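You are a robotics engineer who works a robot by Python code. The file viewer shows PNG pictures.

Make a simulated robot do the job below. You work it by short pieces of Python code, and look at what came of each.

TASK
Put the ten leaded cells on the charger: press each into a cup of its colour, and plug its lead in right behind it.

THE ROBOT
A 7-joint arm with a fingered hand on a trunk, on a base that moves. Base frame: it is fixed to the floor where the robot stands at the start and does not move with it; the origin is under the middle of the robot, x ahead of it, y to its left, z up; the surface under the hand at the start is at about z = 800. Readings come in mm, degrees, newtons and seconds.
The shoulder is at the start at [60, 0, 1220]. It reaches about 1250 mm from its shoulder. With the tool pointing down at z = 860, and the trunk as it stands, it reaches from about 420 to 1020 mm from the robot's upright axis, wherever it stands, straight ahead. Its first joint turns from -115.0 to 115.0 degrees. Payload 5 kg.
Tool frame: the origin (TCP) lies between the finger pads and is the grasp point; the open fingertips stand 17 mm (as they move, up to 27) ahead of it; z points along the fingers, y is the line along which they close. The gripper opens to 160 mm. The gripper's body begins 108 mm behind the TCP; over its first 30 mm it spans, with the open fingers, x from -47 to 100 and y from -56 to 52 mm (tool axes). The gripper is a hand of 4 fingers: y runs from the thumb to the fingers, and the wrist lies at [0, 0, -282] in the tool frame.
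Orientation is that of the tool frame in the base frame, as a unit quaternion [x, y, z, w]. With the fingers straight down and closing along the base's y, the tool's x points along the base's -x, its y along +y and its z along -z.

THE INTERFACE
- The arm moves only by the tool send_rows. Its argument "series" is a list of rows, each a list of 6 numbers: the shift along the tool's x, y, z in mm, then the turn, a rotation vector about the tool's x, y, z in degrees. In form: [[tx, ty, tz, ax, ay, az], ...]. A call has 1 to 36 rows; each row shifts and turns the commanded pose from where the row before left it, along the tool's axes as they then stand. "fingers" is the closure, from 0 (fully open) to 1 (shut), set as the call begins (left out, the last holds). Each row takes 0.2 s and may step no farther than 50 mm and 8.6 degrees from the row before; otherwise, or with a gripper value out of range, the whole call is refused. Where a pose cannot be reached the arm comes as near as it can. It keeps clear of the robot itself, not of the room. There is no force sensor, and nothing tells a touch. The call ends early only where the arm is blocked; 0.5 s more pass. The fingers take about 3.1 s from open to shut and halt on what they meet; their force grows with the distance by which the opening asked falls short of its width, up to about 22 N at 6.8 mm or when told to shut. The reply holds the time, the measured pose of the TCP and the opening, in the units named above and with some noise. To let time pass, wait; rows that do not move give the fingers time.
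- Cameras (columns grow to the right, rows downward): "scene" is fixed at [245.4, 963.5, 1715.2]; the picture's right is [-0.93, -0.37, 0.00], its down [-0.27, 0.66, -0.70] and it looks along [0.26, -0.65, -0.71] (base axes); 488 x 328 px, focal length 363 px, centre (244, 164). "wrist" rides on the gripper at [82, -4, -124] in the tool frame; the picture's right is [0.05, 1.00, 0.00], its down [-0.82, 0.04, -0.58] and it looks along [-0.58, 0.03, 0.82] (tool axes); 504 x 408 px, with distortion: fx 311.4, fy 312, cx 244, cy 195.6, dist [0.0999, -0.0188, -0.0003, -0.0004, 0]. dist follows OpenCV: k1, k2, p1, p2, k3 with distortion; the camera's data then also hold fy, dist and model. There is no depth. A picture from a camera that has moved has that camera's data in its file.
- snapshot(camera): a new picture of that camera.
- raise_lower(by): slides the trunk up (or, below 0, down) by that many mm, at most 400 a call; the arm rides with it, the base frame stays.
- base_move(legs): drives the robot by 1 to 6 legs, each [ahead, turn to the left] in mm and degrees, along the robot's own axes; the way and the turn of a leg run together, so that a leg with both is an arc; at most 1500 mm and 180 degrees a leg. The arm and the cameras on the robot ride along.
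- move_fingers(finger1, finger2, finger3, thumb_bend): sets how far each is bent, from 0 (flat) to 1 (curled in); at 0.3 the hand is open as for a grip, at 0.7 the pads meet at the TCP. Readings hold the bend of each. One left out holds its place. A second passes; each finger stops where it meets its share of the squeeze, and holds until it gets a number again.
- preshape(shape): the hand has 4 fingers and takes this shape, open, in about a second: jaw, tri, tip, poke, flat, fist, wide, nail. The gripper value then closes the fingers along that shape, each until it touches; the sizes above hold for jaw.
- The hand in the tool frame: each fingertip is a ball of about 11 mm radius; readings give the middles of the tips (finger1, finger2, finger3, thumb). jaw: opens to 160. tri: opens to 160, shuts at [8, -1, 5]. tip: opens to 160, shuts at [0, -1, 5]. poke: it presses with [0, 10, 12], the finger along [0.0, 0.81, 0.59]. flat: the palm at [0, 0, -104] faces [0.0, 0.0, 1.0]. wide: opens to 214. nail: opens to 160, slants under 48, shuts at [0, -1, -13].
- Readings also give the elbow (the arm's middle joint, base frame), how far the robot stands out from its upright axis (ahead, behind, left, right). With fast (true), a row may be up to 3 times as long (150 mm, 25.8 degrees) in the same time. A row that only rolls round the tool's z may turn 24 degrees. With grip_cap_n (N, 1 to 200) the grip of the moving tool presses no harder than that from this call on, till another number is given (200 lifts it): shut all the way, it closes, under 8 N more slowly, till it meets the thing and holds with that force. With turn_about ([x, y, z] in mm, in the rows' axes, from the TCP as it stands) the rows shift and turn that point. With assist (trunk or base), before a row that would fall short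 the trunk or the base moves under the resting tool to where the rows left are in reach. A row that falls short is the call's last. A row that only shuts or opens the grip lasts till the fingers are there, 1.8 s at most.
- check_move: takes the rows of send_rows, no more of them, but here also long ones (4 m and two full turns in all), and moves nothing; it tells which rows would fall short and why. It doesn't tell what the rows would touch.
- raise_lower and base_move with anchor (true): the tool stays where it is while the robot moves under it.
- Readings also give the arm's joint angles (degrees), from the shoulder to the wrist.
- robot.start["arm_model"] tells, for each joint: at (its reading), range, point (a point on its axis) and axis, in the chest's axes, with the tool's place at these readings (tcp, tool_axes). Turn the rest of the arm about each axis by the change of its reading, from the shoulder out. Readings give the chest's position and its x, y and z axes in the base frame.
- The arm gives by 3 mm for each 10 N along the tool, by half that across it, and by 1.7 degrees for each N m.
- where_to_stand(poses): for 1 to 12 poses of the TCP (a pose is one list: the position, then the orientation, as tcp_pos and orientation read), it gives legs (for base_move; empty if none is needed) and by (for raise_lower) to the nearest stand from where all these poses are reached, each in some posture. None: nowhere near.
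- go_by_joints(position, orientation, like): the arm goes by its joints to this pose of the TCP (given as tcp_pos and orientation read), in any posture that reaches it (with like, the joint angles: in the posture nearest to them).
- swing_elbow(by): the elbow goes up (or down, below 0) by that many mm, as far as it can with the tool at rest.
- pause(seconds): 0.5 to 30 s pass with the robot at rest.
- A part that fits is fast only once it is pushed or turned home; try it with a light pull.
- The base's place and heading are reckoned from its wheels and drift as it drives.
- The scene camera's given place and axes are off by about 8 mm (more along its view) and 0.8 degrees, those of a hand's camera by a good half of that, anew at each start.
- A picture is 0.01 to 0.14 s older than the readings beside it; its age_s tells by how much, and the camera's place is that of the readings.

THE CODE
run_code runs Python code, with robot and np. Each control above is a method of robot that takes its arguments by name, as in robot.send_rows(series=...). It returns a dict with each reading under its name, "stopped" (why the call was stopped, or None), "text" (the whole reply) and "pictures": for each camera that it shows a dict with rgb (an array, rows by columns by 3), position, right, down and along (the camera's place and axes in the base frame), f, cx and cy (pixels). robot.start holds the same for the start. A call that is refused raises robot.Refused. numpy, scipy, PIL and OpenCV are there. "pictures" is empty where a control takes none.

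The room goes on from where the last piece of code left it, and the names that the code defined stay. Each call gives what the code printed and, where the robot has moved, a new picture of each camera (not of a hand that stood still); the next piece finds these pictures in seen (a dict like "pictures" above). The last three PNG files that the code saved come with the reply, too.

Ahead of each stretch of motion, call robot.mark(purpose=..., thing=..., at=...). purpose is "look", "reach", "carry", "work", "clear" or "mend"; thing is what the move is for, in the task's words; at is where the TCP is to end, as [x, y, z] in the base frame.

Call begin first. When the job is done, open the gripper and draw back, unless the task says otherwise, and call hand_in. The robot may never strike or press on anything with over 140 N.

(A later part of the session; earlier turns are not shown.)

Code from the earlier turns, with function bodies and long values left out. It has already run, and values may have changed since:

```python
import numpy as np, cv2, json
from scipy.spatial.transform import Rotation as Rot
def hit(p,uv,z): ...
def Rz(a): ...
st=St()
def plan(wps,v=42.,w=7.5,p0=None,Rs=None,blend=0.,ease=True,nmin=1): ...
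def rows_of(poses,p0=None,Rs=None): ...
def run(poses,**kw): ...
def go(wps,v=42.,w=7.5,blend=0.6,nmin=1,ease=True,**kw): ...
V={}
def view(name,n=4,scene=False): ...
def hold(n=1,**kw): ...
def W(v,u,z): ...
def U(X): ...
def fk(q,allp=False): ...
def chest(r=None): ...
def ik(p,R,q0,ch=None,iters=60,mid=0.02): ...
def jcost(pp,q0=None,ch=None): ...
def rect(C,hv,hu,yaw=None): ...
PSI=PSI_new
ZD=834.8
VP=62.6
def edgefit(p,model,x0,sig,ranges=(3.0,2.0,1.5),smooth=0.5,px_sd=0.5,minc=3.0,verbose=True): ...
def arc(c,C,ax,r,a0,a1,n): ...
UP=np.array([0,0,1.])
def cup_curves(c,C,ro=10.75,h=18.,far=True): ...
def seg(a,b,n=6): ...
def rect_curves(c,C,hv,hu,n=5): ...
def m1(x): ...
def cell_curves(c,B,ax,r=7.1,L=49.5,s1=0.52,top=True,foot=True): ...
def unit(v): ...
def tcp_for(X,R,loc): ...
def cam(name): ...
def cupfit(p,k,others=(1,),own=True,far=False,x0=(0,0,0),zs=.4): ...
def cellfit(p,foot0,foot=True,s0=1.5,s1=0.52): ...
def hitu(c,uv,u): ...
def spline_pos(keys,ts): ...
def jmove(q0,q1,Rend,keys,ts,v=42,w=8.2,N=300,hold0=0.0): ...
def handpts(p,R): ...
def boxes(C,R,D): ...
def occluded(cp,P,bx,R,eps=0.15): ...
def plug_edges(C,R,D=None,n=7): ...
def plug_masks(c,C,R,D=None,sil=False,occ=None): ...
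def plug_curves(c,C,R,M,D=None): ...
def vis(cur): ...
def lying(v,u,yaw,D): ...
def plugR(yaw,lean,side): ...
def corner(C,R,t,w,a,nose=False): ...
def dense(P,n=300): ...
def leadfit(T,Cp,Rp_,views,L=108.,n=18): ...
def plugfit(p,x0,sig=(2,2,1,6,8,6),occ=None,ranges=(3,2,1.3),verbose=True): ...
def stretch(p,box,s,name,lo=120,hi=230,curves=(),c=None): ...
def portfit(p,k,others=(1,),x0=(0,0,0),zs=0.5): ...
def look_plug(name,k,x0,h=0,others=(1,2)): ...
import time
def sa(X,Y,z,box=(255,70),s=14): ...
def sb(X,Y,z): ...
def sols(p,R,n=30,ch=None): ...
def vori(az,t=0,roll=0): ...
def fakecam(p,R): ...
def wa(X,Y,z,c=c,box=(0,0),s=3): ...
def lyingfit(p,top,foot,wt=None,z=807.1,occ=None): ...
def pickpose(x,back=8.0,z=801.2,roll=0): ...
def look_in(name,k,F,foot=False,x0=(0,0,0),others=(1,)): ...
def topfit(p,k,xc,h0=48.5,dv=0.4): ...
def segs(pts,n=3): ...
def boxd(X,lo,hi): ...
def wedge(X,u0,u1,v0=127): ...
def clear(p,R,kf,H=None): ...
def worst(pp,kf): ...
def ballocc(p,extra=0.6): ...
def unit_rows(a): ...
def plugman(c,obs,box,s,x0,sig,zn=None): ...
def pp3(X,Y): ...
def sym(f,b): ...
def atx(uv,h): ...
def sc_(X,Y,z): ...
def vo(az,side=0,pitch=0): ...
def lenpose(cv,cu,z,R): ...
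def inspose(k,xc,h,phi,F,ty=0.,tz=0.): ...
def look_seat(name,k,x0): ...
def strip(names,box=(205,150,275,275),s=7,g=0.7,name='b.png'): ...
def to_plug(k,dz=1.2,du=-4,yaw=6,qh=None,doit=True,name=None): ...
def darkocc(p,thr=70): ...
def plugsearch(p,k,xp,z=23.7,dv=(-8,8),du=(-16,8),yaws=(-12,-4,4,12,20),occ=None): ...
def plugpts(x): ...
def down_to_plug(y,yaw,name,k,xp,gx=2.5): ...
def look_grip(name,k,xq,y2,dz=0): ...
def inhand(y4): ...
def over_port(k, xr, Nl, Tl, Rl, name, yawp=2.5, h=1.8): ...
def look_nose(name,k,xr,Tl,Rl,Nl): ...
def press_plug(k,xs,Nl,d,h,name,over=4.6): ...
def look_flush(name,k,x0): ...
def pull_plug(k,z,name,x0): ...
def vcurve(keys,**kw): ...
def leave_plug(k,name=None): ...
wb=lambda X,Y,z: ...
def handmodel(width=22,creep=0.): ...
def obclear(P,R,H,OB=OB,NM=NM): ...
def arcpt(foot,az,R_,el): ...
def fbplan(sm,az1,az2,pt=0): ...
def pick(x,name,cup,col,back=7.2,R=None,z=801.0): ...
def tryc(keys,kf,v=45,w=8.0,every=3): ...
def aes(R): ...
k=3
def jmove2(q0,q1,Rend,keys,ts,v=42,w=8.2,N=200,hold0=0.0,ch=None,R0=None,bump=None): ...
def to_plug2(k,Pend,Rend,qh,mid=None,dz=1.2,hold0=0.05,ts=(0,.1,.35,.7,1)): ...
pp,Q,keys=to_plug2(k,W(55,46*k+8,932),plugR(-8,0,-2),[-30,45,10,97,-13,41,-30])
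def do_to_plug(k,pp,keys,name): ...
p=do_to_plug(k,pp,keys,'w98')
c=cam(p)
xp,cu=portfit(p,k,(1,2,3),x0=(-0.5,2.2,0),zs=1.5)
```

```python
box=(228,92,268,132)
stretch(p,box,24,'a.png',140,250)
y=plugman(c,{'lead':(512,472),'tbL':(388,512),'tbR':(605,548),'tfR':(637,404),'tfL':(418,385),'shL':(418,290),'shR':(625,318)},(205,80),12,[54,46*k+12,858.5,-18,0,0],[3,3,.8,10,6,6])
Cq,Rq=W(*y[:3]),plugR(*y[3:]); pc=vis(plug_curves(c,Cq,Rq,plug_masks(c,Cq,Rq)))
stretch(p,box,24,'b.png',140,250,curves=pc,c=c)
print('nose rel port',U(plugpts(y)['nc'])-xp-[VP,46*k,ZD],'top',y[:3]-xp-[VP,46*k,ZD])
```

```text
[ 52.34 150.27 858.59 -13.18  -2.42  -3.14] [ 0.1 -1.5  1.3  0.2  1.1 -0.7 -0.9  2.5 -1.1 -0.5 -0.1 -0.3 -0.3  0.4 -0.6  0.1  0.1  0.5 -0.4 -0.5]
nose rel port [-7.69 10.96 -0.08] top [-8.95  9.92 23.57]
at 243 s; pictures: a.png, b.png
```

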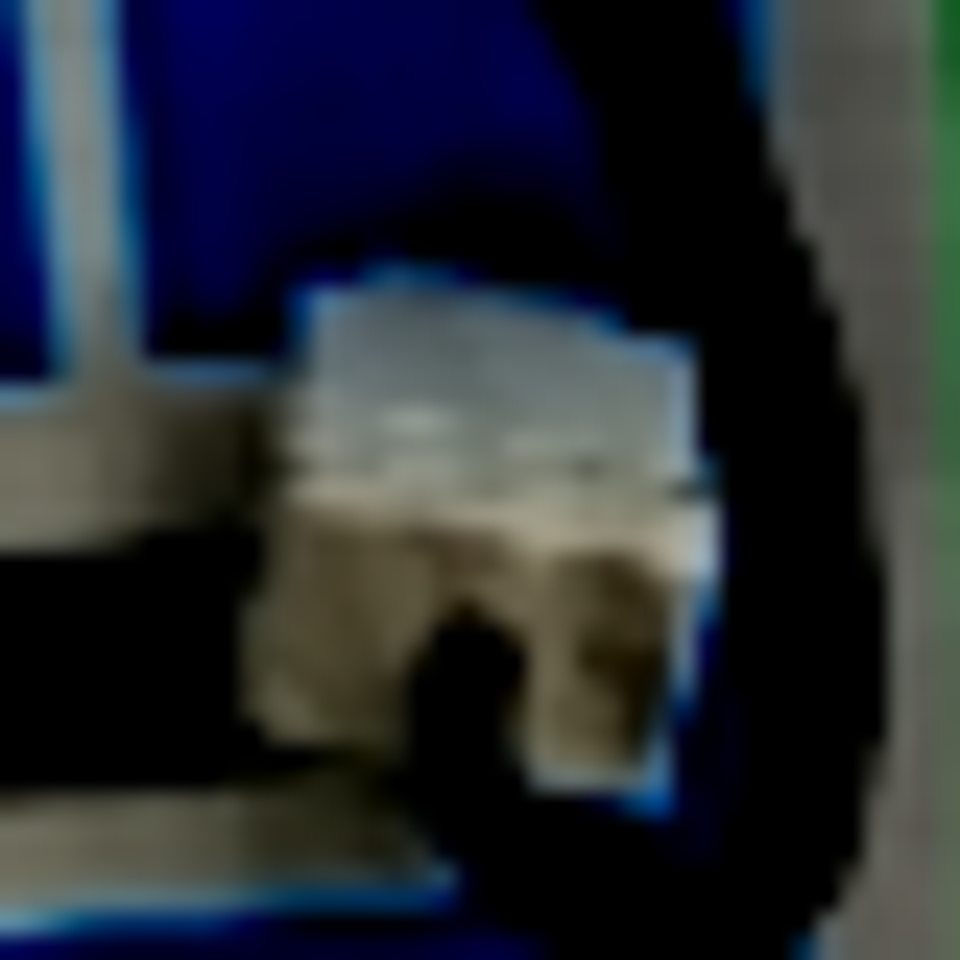

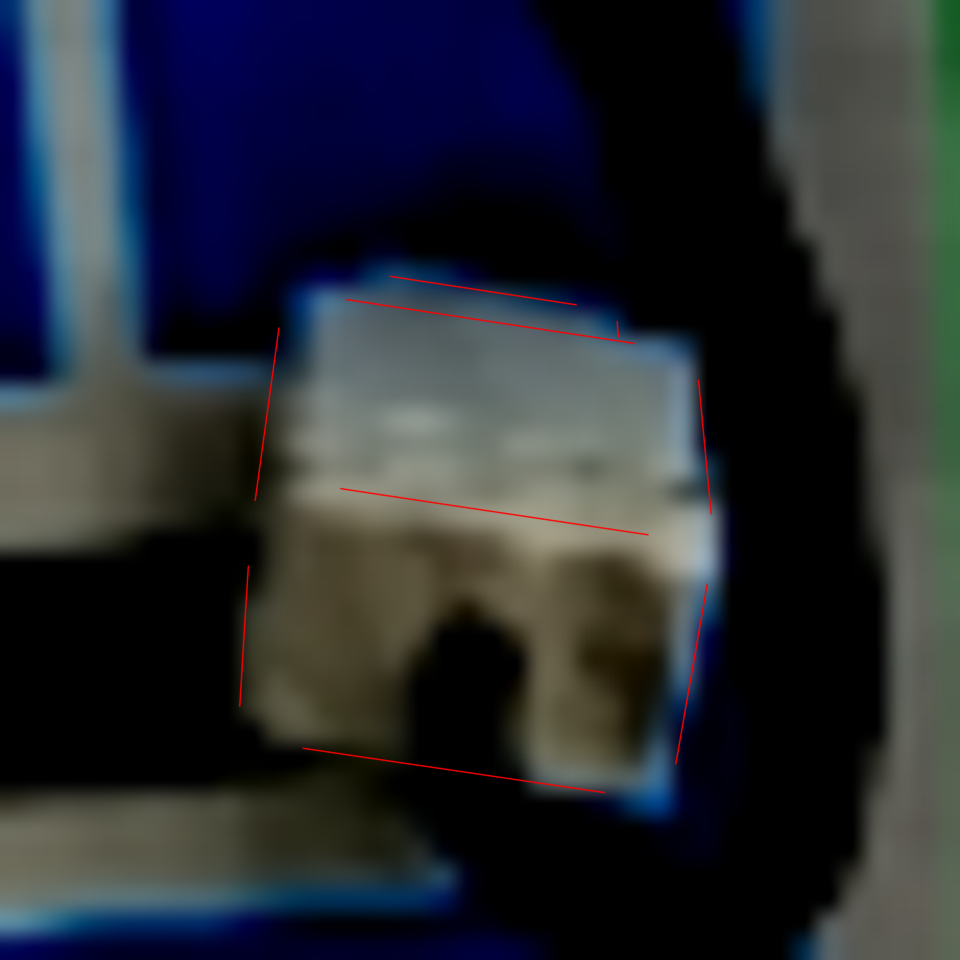

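```python
def down_to_plug(y,yaw,name,k,xp,gx=2.5,ya=None,others=(1,2)):
    ya=max(yaw,0)+8 if ya is None else ya
    top=W(*y[:3]); G=np.array([gx,-2.2,-4.8])
    Rp=plugR(yaw,0,-2); Ra=plugR(ya,0,-2)
    P1=tcp_for(top+UP*45,Ra,G+[1,1,0]); P2=tcp_for(top+UP*17,Ra,G+[.5,.5,0]); P3=tcp_for(top+UP*3,Rp,G)
    pp=plan([(P1,Ra,25),(P2,Ra,20)],w=5,blend=0.6)
    run(pp)
    run([(P2+(P3-P2)*t,plugR(yaw+(ya-yaw)*(1-t),0,-2)) for t in (.35,.7,1.)],fingers=0.93); time.sleep(0.4)
    p=view(name,n=8); c=cam(p); print(st.last['fingertips'])
    xq,cu=portfit(p,k,others,x0=xp,zs=1.5)
    y2=np.r_[y[:3]+xq-xp,y[3:]]
    Cq,Rq=W(*y2[:3]),plugR(*y2[3:]); pc=vis(plug_curves(c,Cq,Rq,plug_masks(c,Cq,Rq,occ=ballocc(p))))
    stretch(p,(215,145,275,205),16,'b.png',30,230,curves=pc+[rect(W(*(xq+[VP,46*k,ZD])),3.3,4.85)],c=c); stretch(p,(215,145,275,205),16,'a.png',30,230)
    print('top in tool',st.R.T@(Cq-st.p)); return xq,y2
xq,y2=down_to_plug(y,-10,'w99',k,xp,ya=-8)
```

```text
t 244.0 stop None tcp [730.5 393.8 871.4] err [ 1.93 -1.14  0.54] rot err [0.25 0.05 0.15] w 22.2 J [-23.5, 55.3, 10.2, 84.0, -11.4, 40.2, -26.0]
t 245.0 stop None tcp [729.5 395.2 858. ] err [ 1.13 -0.29  1.13] rot err [ 0.33 -0.05 -0.07] w 12.6 J [-24.0, 56.4, 9.5, 83.7, -11.1, 39.3, -24.4]
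[[29.5, 124.3, -13.4], [-0.7, 16.1, -12.4], [-29.5, 124.2, -14.1], [0.5, -19.1, -15.3]]
fit [-1.09  1.21 -0.09] sd [0.18 0.11 0.27] rms 0.48 n 77 / 80
top in tool [ 2.09 -3.41 -1.52]
at 245 s; pictures: scene, wrist, b.png, a.png
```

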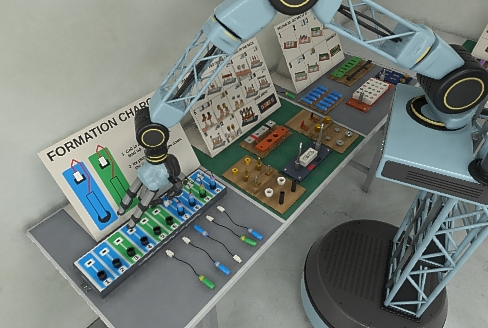

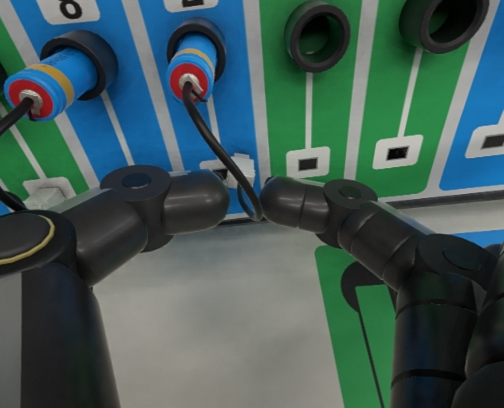

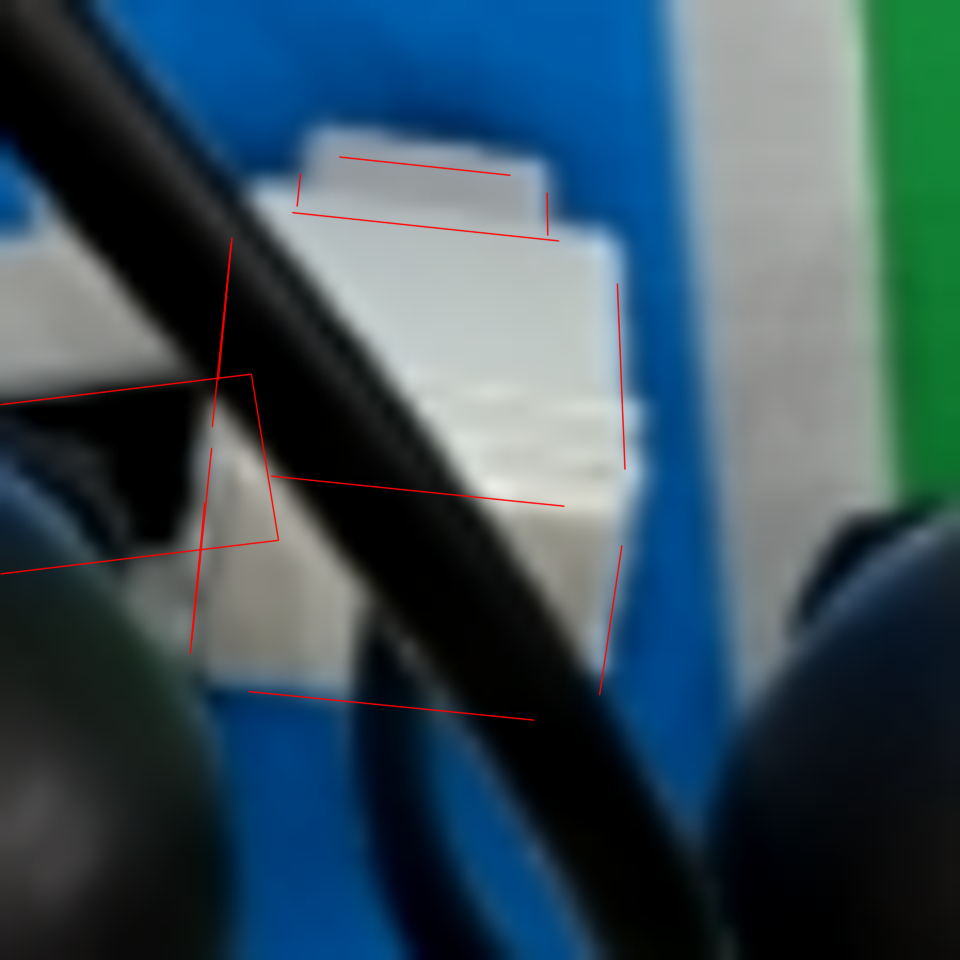

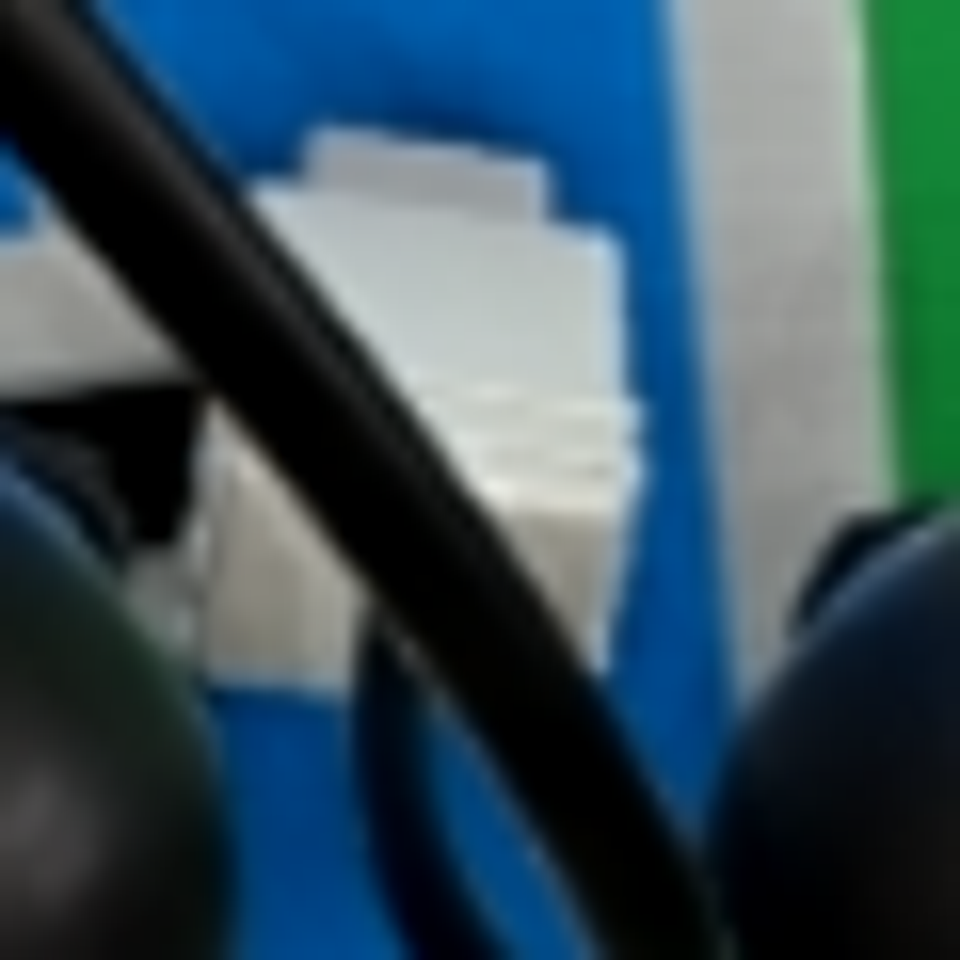

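```python
go([(st.p-UP*3.1-st.R[:,1]*1.0-st.R[:,0]*0.2,st.R)],v=3.5,ease=False)
hold(1,fingers=1.0,grip_cap_n=5); time.sleep(0.3)
xr,y3=look_grip('w100',k,xq,y2)
```

```text
t 245.7 stop None tcp [728.3 393.5 854.9] err [ 0.22 -1.01  1.16] rot err [ 0.33 -0.05 -0.07] w 11.1 J [-24.0, 56.6, 9.5, 83.8, -11.1, 39.0, -24.4]
t 246.8 stop None tcp [728.3 393.6 855. ] err [ 0.22 -0.91  1.26] rot err [ 0.33 -0.05 -0.07] w 3.4 J [-24.0, 56.6, 9.5, 83.8, -11.1, 39.0, -24.4]
[[29.8, 113.0, -5.4], [-0.3, 12.1, -11.1], [-30.8, 114.5, -7.5], [0.1, -15.3, -13.0]]
fit [-0.64  1.57 -0.23] sd [0.19 0.12 0.27] rms 0.5 n 75 / 80
at 247 s; pictures: scene, wrist, b.png, a.png
```

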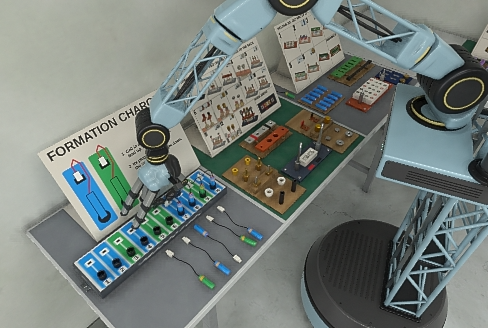

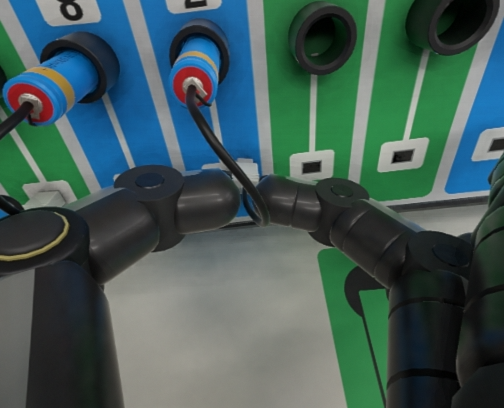

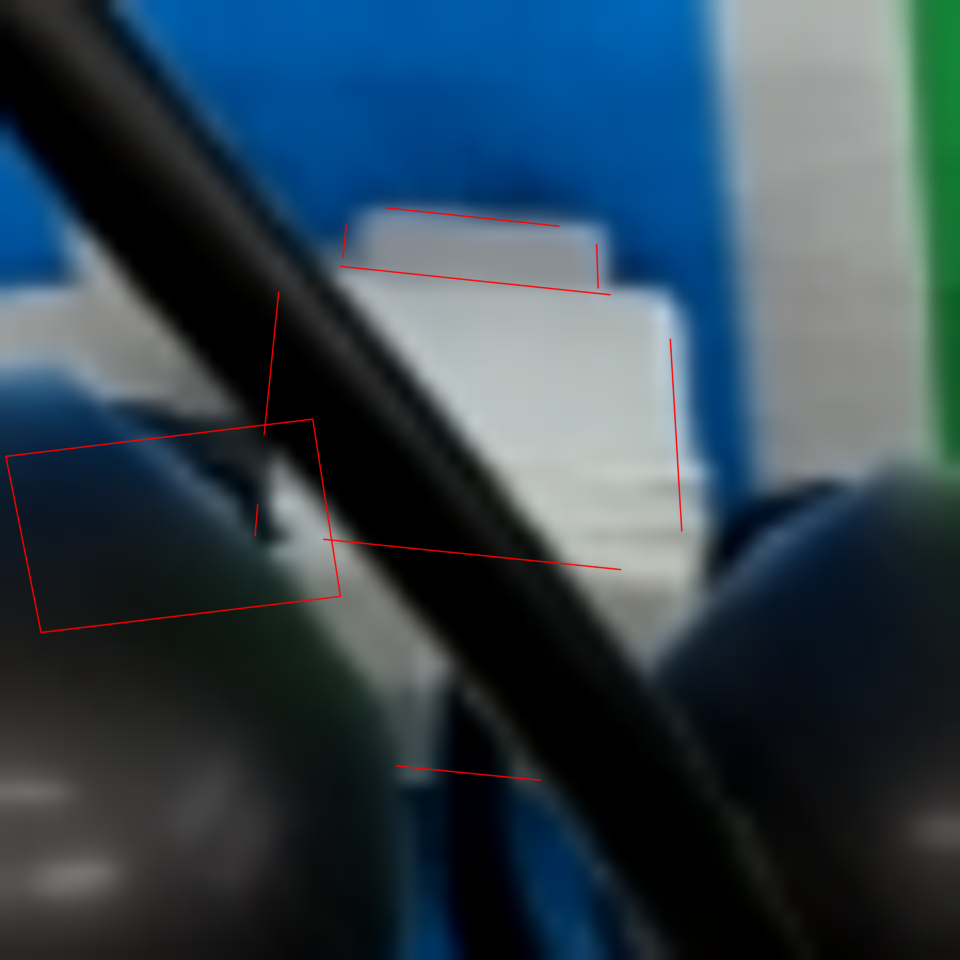

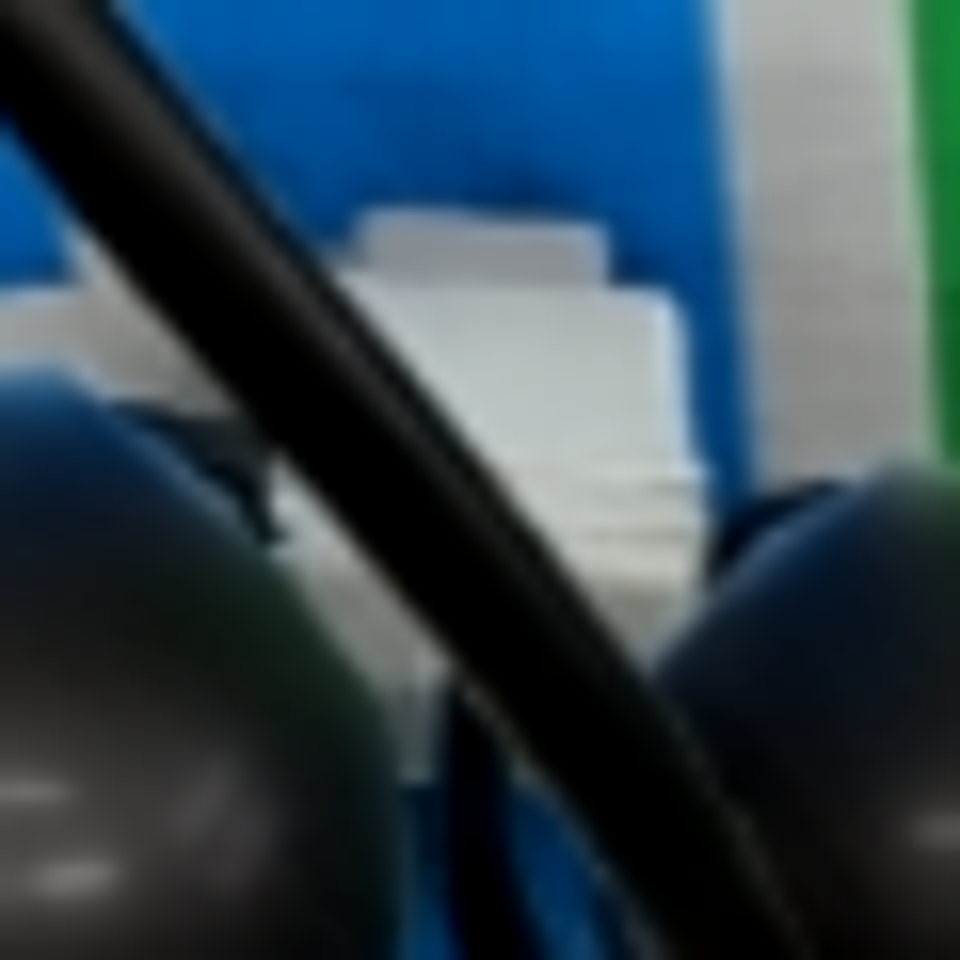

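```python
c=cam(V['w100'])
y4=plugman(c,{'noseL':(358,208),'noseR':(608,226),'shR':(682,294),'sh':(None,279),'tfR':(702,586),'tb':(None,786),'lead':(478,680),'tfL':(268,None)},(215,145),16,y3,[1,1,.5,4,4,3])
Nl,Tl,Rl=inhand(y4); print(Nl,Tl)
xs=over_port(k,xr,Nl,Tl,Rl,'w101')
```

```text
[ 53.47 149.97 858.35 -10.84  -1.14  -2.78] [ 0.2 -0.3  0.  -0.4 -0.3  0.4  0.7 -0.5 -0.2 -0.2 -0.2 -0.1  0.7  0.5  0.5  0.4  0.6  0.3  0.1]
[ 1.05 -0.99 19.03] [ 1.54 -1.31 -4.66]
hand yaw,lean,-side [ 3.28  1.18 -0.77]
t 248.6 stop None tcp [732.9 380.2 855.9] err [ 0.4  -1.66 -0.09] rot err [-0.2  -0.03  0.13] w 3.5 J [-20.0, 57.3, 13.6, 83.1, -14.3, 41.0, -36.7]
fit [-1.09  1.79 -0.93] sd [0.18 0.18 0.31] rms 0.49 n 71 / 80
nose rel port [ 0.45 -0.22  3.1 ] [[29.7, 110.8, -2.1], [-0.3, 12.1, -11.1], [-30.0, 100.1, 2.0], [0.1, -15.3, -13.0]]
at 249 s; pictures: scene, wrist, b.png, a.png
```

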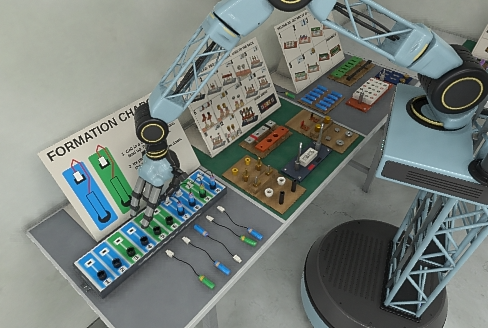

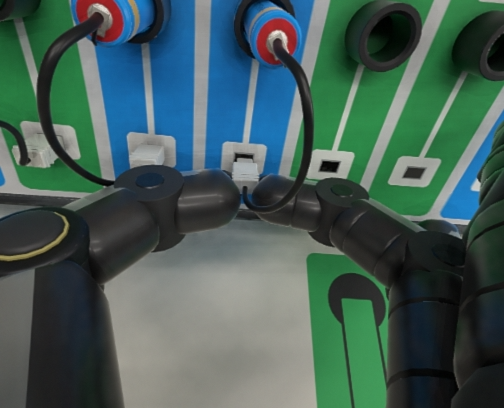

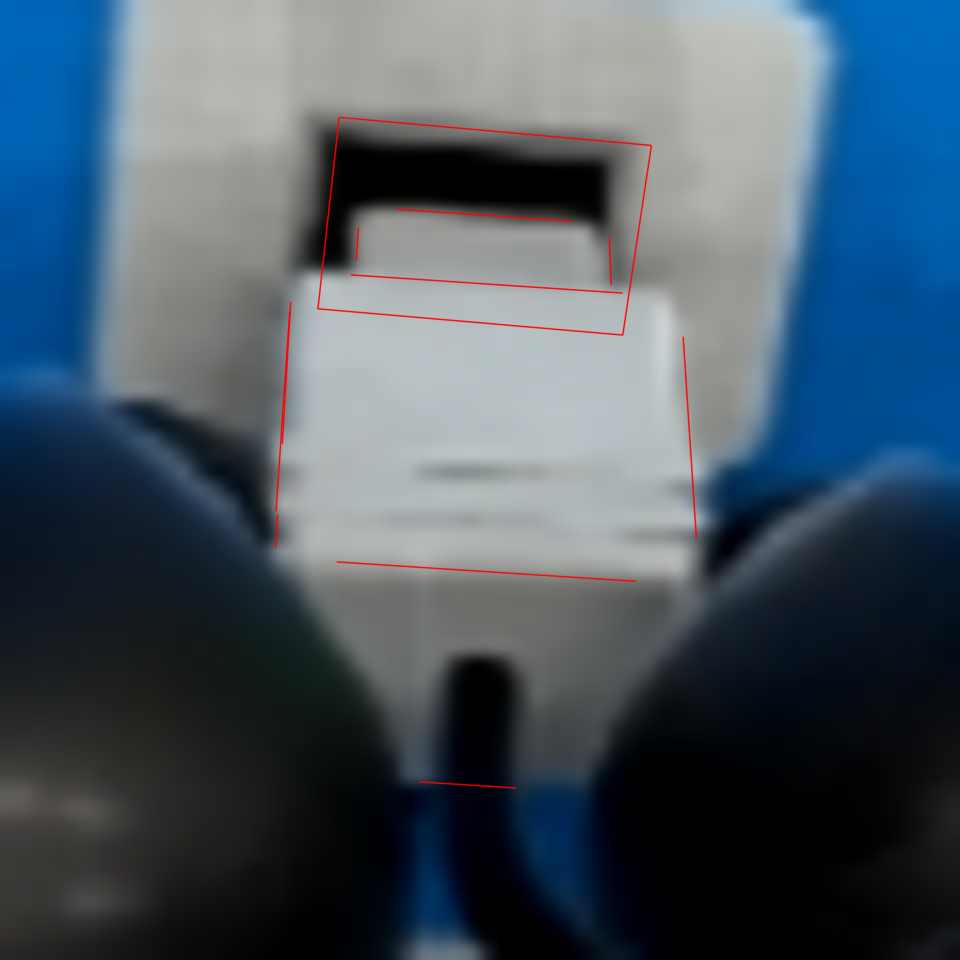

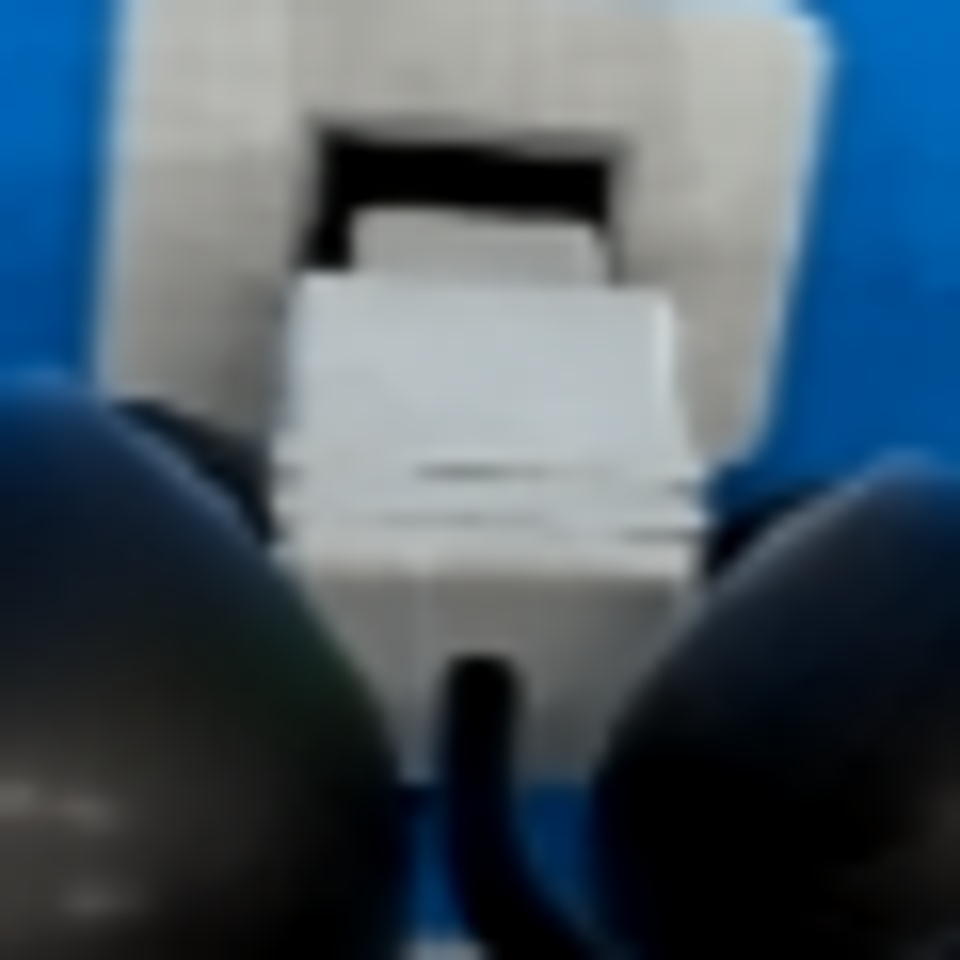

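```python
xt=press_plug(k,xs,Nl,(-0.3,-0.3),3.0,'w102',over=7); print(U(st.p))
```

```text
t 249.4 stop None tcp [732.8 380.9 852.9] err [ 0.68 -0.77  3.41] rot err [-0.22 -0.15  0.24] w 4.1 J [-20.1, 57.6, 13.5, 82.9, -14.3, 40.9, -36.6]
t 251.0 stop None tcp [733.2 377.8 848.8] err [ 0.96 -3.93 10.36] rot err [ 0.15 -0.14 -0.09] w 8.0 J [-20.1, 57.3, 13.1, 84.4, -14.8, 38.2, -36.4]
fit [-2.16  3.93 -9.23] sd [0.2  0.23 0.33] rms 0.46 n 66 / 80
true tcp z 847.6636646075895 [[29.8, 111.6, -4.4], [-0.3, 14.1, -12.2], [-29.9, 110.7, -4.0], [-0.1, -15.5, -16.1]]
[ 63.16 140.29 838.44]
at 251 s; pictures: scene, wrist, a.png
```

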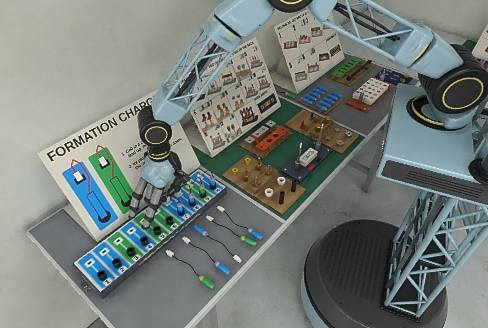

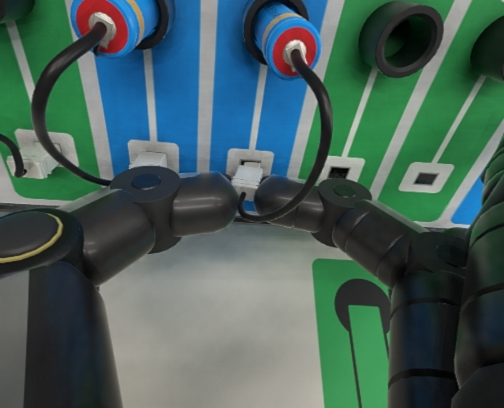

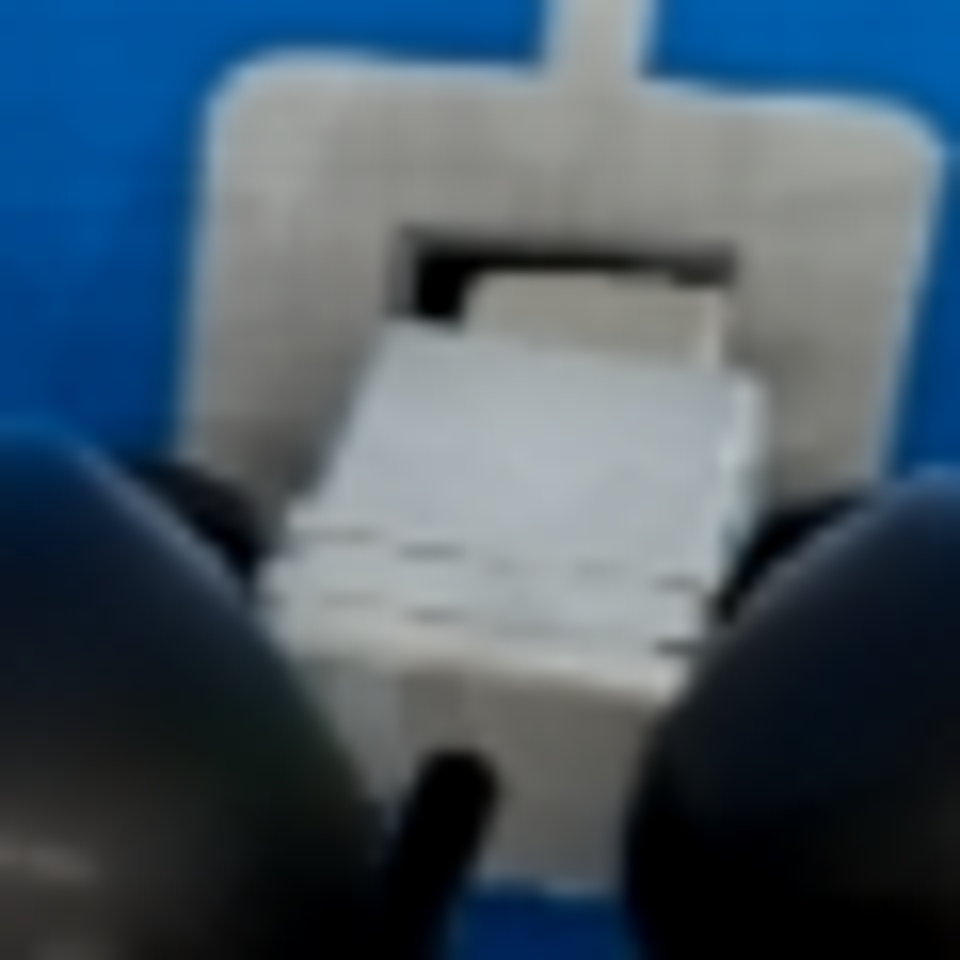

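```python
tgt=st.p.copy(); tgt[2]=851.5
robot.mark(purpose='mend',thing='plug caught on the rim of port 7',at=[float(x) for x in tgt])
go([(tgt,st.R)],v=4.5,ease=False); time.sleep(0.4)
xt=look_flush('w103',k,xs)
```

```text
t 252.1 stop None tcp [733.8 381.2 853.2] err [ 1.56 -0.53  1.7 ] rot err [ 0.15 -0.14 -0.09] w 3.2 J [-20.2, 56.8, 13.2, 84.5, -14.8, 38.5, -36.3]
fit [-1.1   0.98 -1.84] sd [0.2  0.22 0.34] rms 0.49 n 70 / 80
true tcp z 853.3435314210599 [[29.9, 113.9, -5.7], [0.3, 12.2, -11.4], [-29.9, 111.7, -4.6], [-0.6, -15.4, -12.6]]
at 252 s; pictures: scene, wrist, a.png
```

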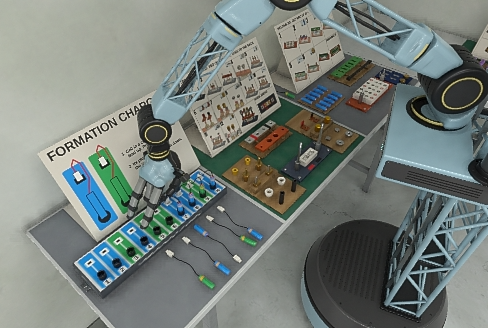

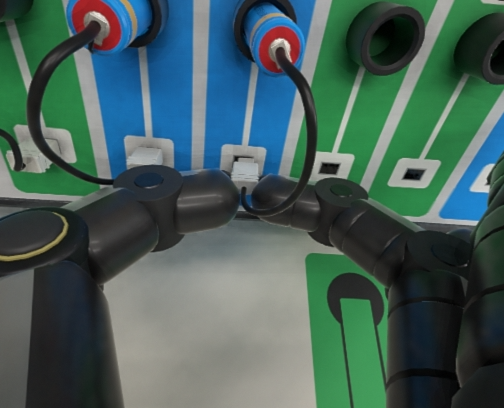

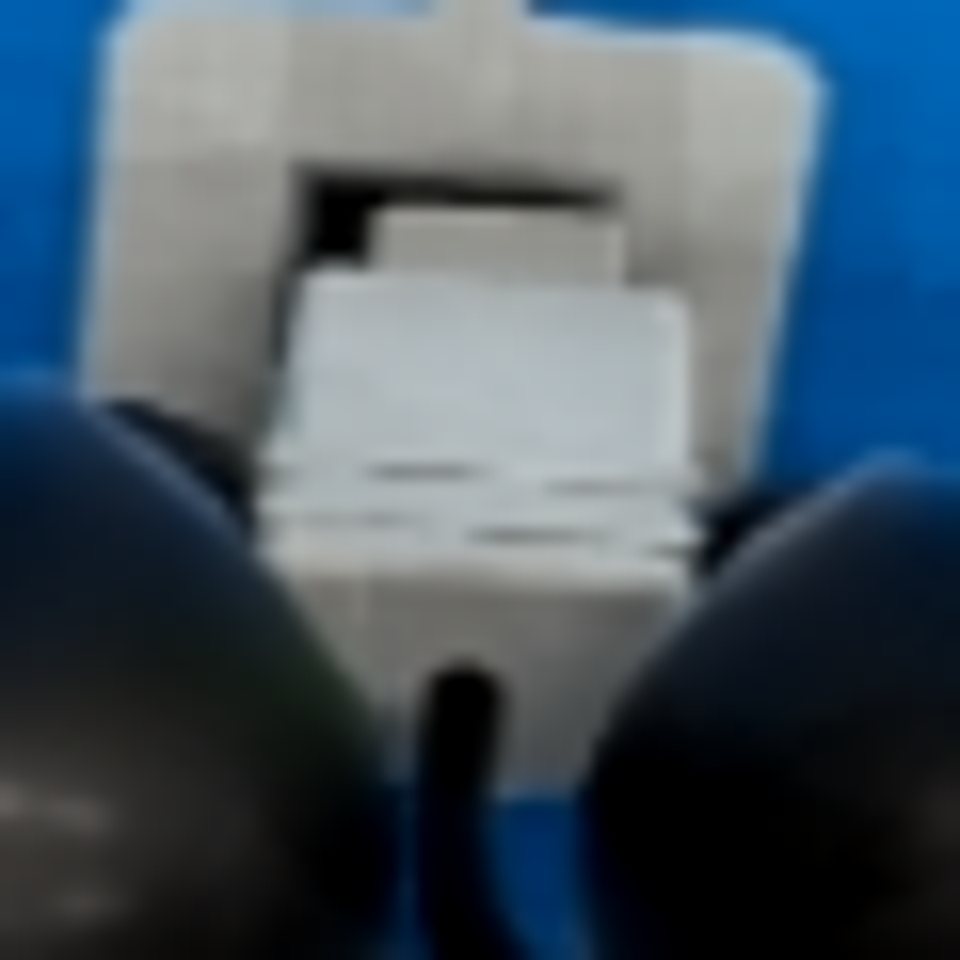

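```python
d=Rz(PSI)@np.array([0,-1.4,0.])
go([(st.p+UP*1.2+d*.4,st.R),(st.p+UP*1.2+d,st.R)],v=1.5,ease=False,blend=0); time.sleep(0.4)
xt=look_flush('w104',k,xs)
```

```text
t 253.0 stop None tcp [733.2 379.4 854.5] err [ 1.4 -1.   1.8] rot err [-0.06  0.   -0.08] w 2.2 J [-20.1, 56.6, 13.2, 84.8, -14.8, 38.3, -36.4]
fit [-1.11  1.65 -1.4 ] sd [0.2  0.22 0.33] rms 0.45 n 67 / 80
true tcp z 854.1011911644952 [[30.0, 103.5, -0.3], [0.3, 12.2, -11.4], [-29.5, 99.3, 2.7], [0.0, -15.0, -13.1]]
at 253 s; pictures: scene, wrist, a.png
```

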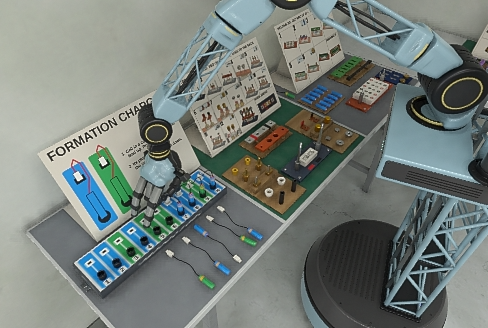

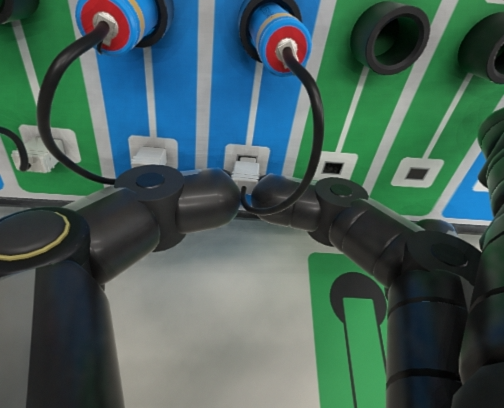

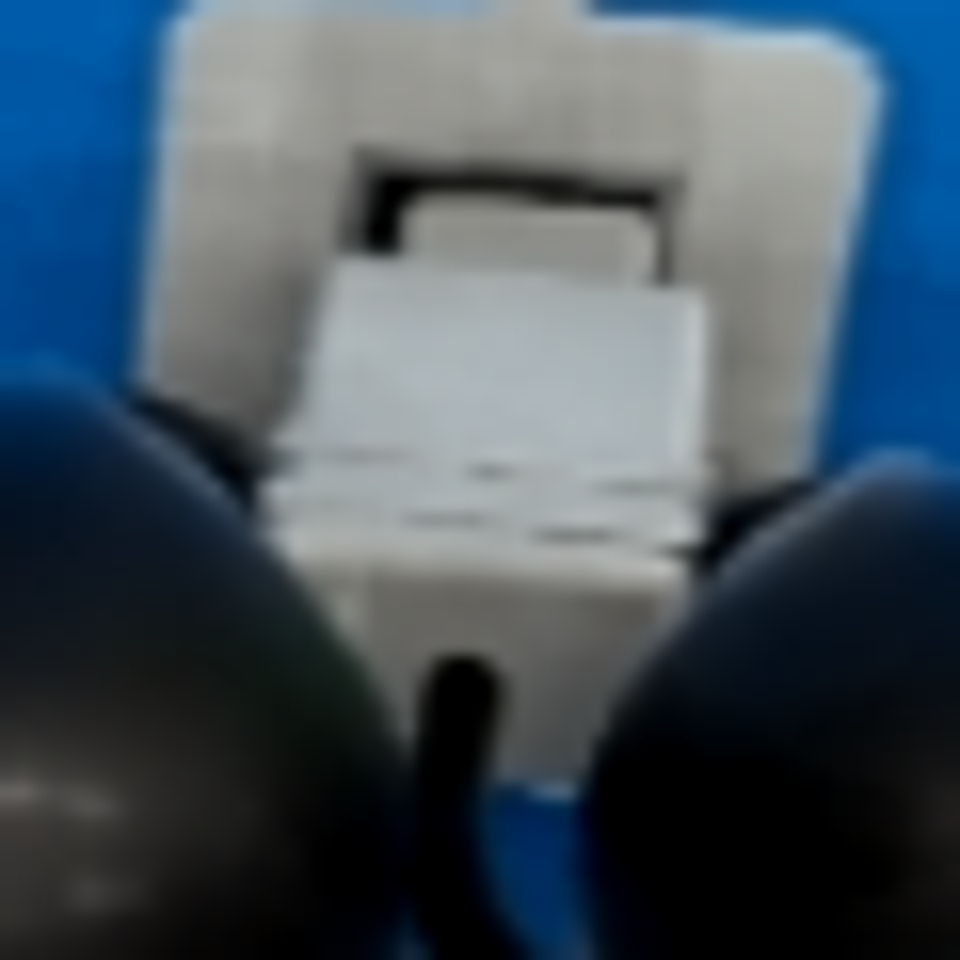

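```python
c=cam(V['w104'])
y5=plugman(c,{'noseL':(402,194),'noseR':(655,212),'shR':(708,294),'shL':(332,256),'tfR':(698,590),'tfL':(None,552),'tb':(None,788),'lead':(463,680)},(215,145),16,[61.5,138+1,858,2.5,0,-3],[2,2,.7,4,4,6])
P=plugpts(y5); print('nose',U(P['nc'])-xt-[VP,46*k+.35,ZD],'top',y5[:3]-xt-[VP,46*k+.35,ZD]); print(inhand(y5)[:2])
for n in ('w101','w103','w104'):
    cc=cam(V[n]); 
for uv in ((355,160),(682,188)): print(U(hit(c,(np.array(uv)+.5)/16-.5+[215,145],ZD+xt[2]))-xt-[VP,46*k,ZD])
```

```text
[ 61.3  137.02 857.96   2.91   0.07  -7.26] [ 0.3 -0.4 -0.1  0.5  0.8 -0.  -1.4  0.2 -0.7  0.5  0.  -0.6  1.1 -0.  -0.1 -1.  -0.1  0.1  0.  -0.7]
nose [-0.37  0.01  1.05] top [-0.19 -2.98 24.56]
(array([ 1.97,  0.41, 18.29]), array([ 1.96, -1.52, -5.34]))
[-3.35 -5.36  0.  ]
[-3.28  5.2   0.  ]
at 253 s; pictures: none, as the robot has not moved
```

```python
du=Rz(PSI)@np.array([0,1.,0]); dv=Rz(PSI)@np.array([1.,0,0]); P0=st.p.copy()
robot.mark(purpose='work',thing='press the plug into port 7',at=[float(x) for x in W(63.2,141,839)])
run([(P0-du*0.5-UP*1.5+dv*.2,st.R),(P0-du*0.5-UP*3.3+dv*.3,st.R),(P0+du*0.5-UP*3.8+dv*.3,st.R),(P0+du*1.6-UP*4.6+dv*.3,st.R)]); time.sleep(0.4)
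xt=look_flush('w105',k,xt)
```

```text
t 254.0 stop None tcp [733.8 378.6 852.7] err [ 1.22 -3.23  4.6 ] rot err [ 0.05 -0.02  0.03] w 2.7 J [-20.2, 56.9, 13.2, 84.5, -14.8, 38.4, -36.3]
fit [-1.14  2.72 -4.58] sd [0.21 0.23 0.35] rms 0.45 n 66 / 80
true tcp z 852.6751871724633 [[30.1, 97.2, 4.3], [0.3, 12.2, -11.4], [-29.4, 95.0, 5.1], [0.3, -16.7, -13.1]]
at 254 s; pictures: scene, wrist, a.png
```

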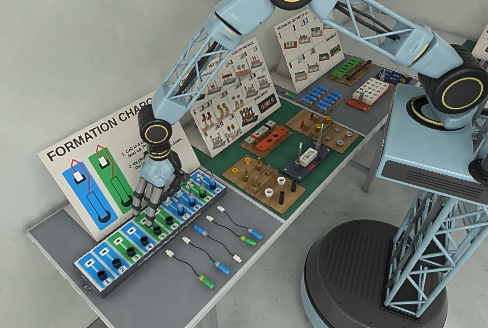

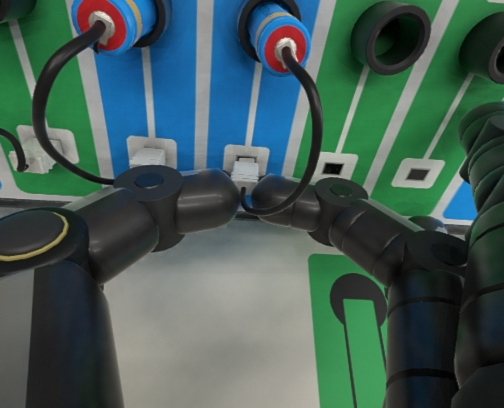

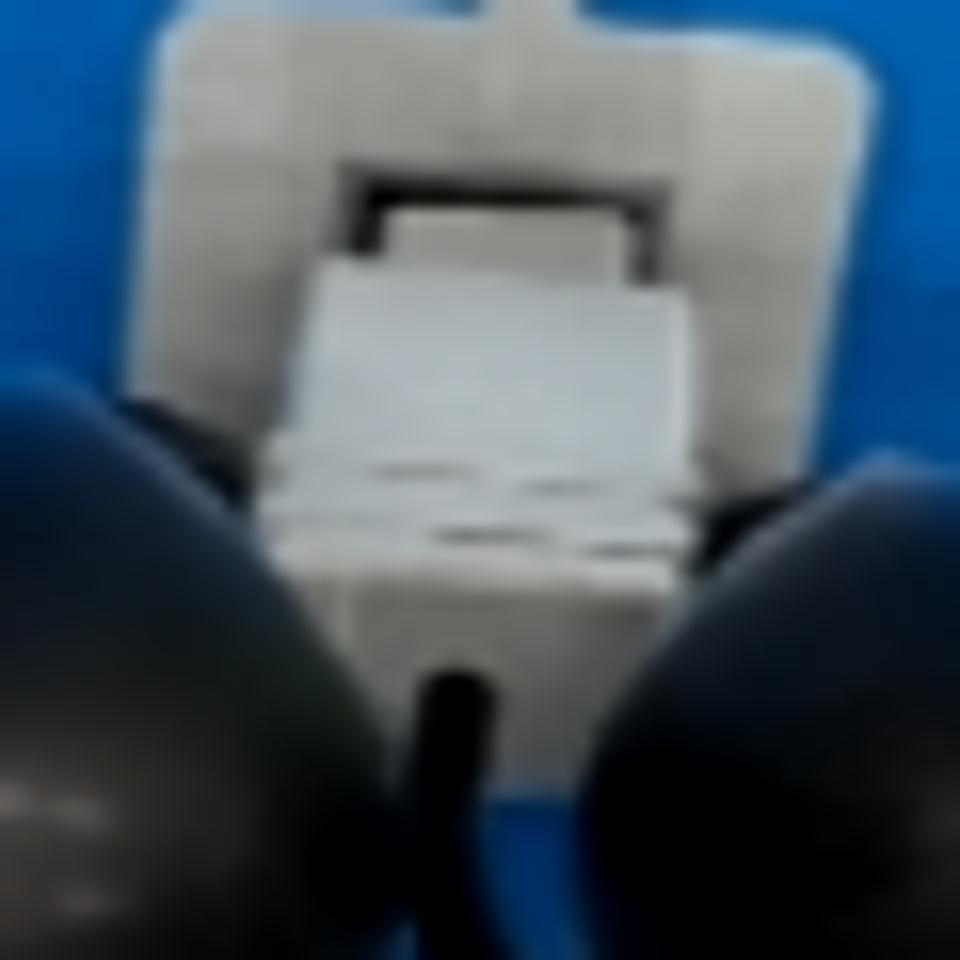

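```python
L=[]
for n,q in V.items():
    if 'cmd' in q:
        a_=U(q['cmd'][0])
        if 50<a_[0]<75 and a_[1]>20 and a_[2]<862:
            e=Rot.from_matrix(Rz(-PSI)@q['cmd'][1]@np.diag([-1.,1,-1])).as_euler('ZYX',degrees=True)
            print(n,np.round(a_,1),'err',np.round(U(q['meas'][0])-a_,1),np.round(e,1),q['width'],q['tips'][[1,3]].tolist()); L.append(n)
```

```text
w56 [ 61.6  50.6 853.5] err [-0.7 -1.5  2.2] [3. 0. 2.] 22.5 [[-1.2, 20.8, -12.6], [0.6, -24.2, -14.4]]
w57 [ 61.6  50.6 852.3] err [ 0.6 -2.3  1.3] [2. 0. 2.] 2.4 [[-0.1, 9.9, -10.1], [0.5, -17.0, -12.5]]
w58 [ 55.2  51.6 854.5] err [ 0.2 -0.1 -0.1] [-0.  4.  2.] 1.2 [[-0.1, 9.9, -10.1], [0.5, -17.0, -12.5]]
w59 [ 56.9  49.7 848.4] err [ 0.6 -1.1  3.9] [-0.  2.  2.] 1.4 [[-0.1, 10.7, -11.0], [0.5, -17.0, -12.5]]
w60 [ 58.5  49.5 844. ] err [-0.6 -0.7  5.4] [-0.   0.5  2. ] 1.4 [[-0.1, 10.7, -11.0], [0.5, -17.0, -12.5]]
w61 [ 58.7  49.6 840.6] err [-0.6 -0.8  6.2] [0. 0. 3.] 1.3 [[-0.1, 10.7, -11.0], [0.5, -17.0, -12.5]]
w62 [ 58.7  49.6 839. ] err [-0.6 -0.8  7.5] [0. 0. 3.] 1.4 [[-0.1, 10.7, -11.0], [0.5, -17.0, -12.5]]
w63 [ 58.7  49.6 846.8] err [ 0.6 -1.8  1.5] [0. 0. 3.] 0.2 [[-0.3, 9.2, -11.0], [0.5, -17.0, -12.5]]
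w64 [ 58.7  49.6 848.8] err [ 0.4 -1.7  1.5] [0. 0. 3.] 0.0 [[-0.4, 10.0, -9.9], [0.5, -17.0, -12.5]]
w65 [ 58.7  49.6 848.8] err [-0.9 -0.2  1.3] [0. 0. 3.] 24.1 [[-0.6, 22.3, -11.8], [-0.2, -25.4, -14.1]]
w79 [ 60.   86.5 855.9] err [ 1.2 -0.4  1.4] [-1.  0.  2.] 12.9 [[0.4, 13.8, -13.2], [-0.1, -18.6, -14.7]]
w80 [ 60.   86.5 853.1] err [ 2.5 -0.5  0.5] [-1.  0.  2.] 4.2 [[-0.2, 12.9, -12.2], [-0.1, -15.2, -14.0]]
w81 [ 63.1  94.6 855.5] err [ 1.  -1.7  0.7] [2.7 0.9 1.5] 3.8 [[-0.5, 13.0, -10.5], [-0.1, -15.2, -14.0]]
w82 [ 63.2  95.6 841.9] err [ 0.9 -1.1  5.9] [2.7 0.  2.6] 4.0 [[-0.1, 13.5, -11.9], [-0.1, -15.2, -14.0]]
w83 [ 63.2  94.6 838.9] err [ 0.7 -0.5  8.2] [2.7 0.  2.6] 3.9 [[-0.1, 13.5, -11.9], [-0.1, -15.2, -14.0]]
w84 [ 63.2  94.6 849. ] err [ 0.8 -1.1 -1.1] [2.7 0.  2.6] 2.7 [[0.1, 13.5, -10.7], [-0.1, -15.2, -14.0]]
w85 [ 63.2  94.6 849. ] err [ 0.9 -2.7  2. ] [2.7 0.  2.6] 23.4 [[-0.3, 22.0, -12.5], [-0.4, -24.5, -12.6]]
w99 [ 55.2 152.2 856.9] err [1.2 0.1 1.1] [-10.   0.   2.] 12.6 [[-0.7, 16.1, -12.4], [0.5, -19.1, -15.3]]
w100 [ 55.2 151.1 853.7] err [ 0.5 -0.8  1.3] [-10.   0.   2.] 3.4 [[-0.3, 12.1, -11.1], [0.1, -15.3, -13.0]]
w101 [ 63.4 140.5 856. ] err [ 0.9 -1.5 -0.1] [3.3 1.2 1.5] 3.5 [[-0.3, 12.1, -11.1], [0.1, -15.3, -13.0]]
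w102 [ 63.2 140.3 838.4] err [ 2.1 -3.4 10.4] [3.3 0.  2.6] 8.0 [[-0.3, 14.1, -12.2], [-0.1, -15.5, -16.1]]
w103 [ 63.2 140.3 851.5] err [ 1.7 -0.   1.7] [3.3 0.  2.6] 3.2 [[0.3, 12.2, -11.4], [-0.6, -15.4, -12.6]]
w104 [ 63.2 138.9 852.7] err [ 1.6 -0.5  1.8] [3.3 0.  2.6] 2.2 [[0.3, 12.2, -11.4], [0.0, -15.0, -13.1]]
w105 [ 63.5 140.5 848.1] err [ 2.2 -2.7  4.6] [3.3 0.  2.6] 2.7 [[0.3, 12.2, -11.4], [0.3, -16.7, -13.1]]
at 254 s; pictures: none, as the robot has not moved
```

```python
P0=st.p.copy()
run([(P0+du*1.0+UP*.5,st.R),(P0+du*2.0,st.R)]); time.sleep(0.4)
xt=look_flush('w106',k,xt)
```

```text
t 254.6 stop None tcp [733.8 380.8 852.8] err [ 0.59 -2.93  4.7 ] rot err [ 0.04 -0.13 -0.09] w 3.2 J [-20.3, 57.0, 13.2, 84.2, -14.8, 38.6, -36.3]
fit [-1.49  3.02 -4.25] sd [0.2  0.22 0.34] rms 0.51 n 70 / 80
true tcp z 852.3522159801147 [[30.1, 97.2, 4.3], [0.3, 12.2, -11.4], [-29.4, 95.0, 5.1], [0.2, -15.6, -13.8]]
at 255 s; pictures: scene, wrist, a.png
```

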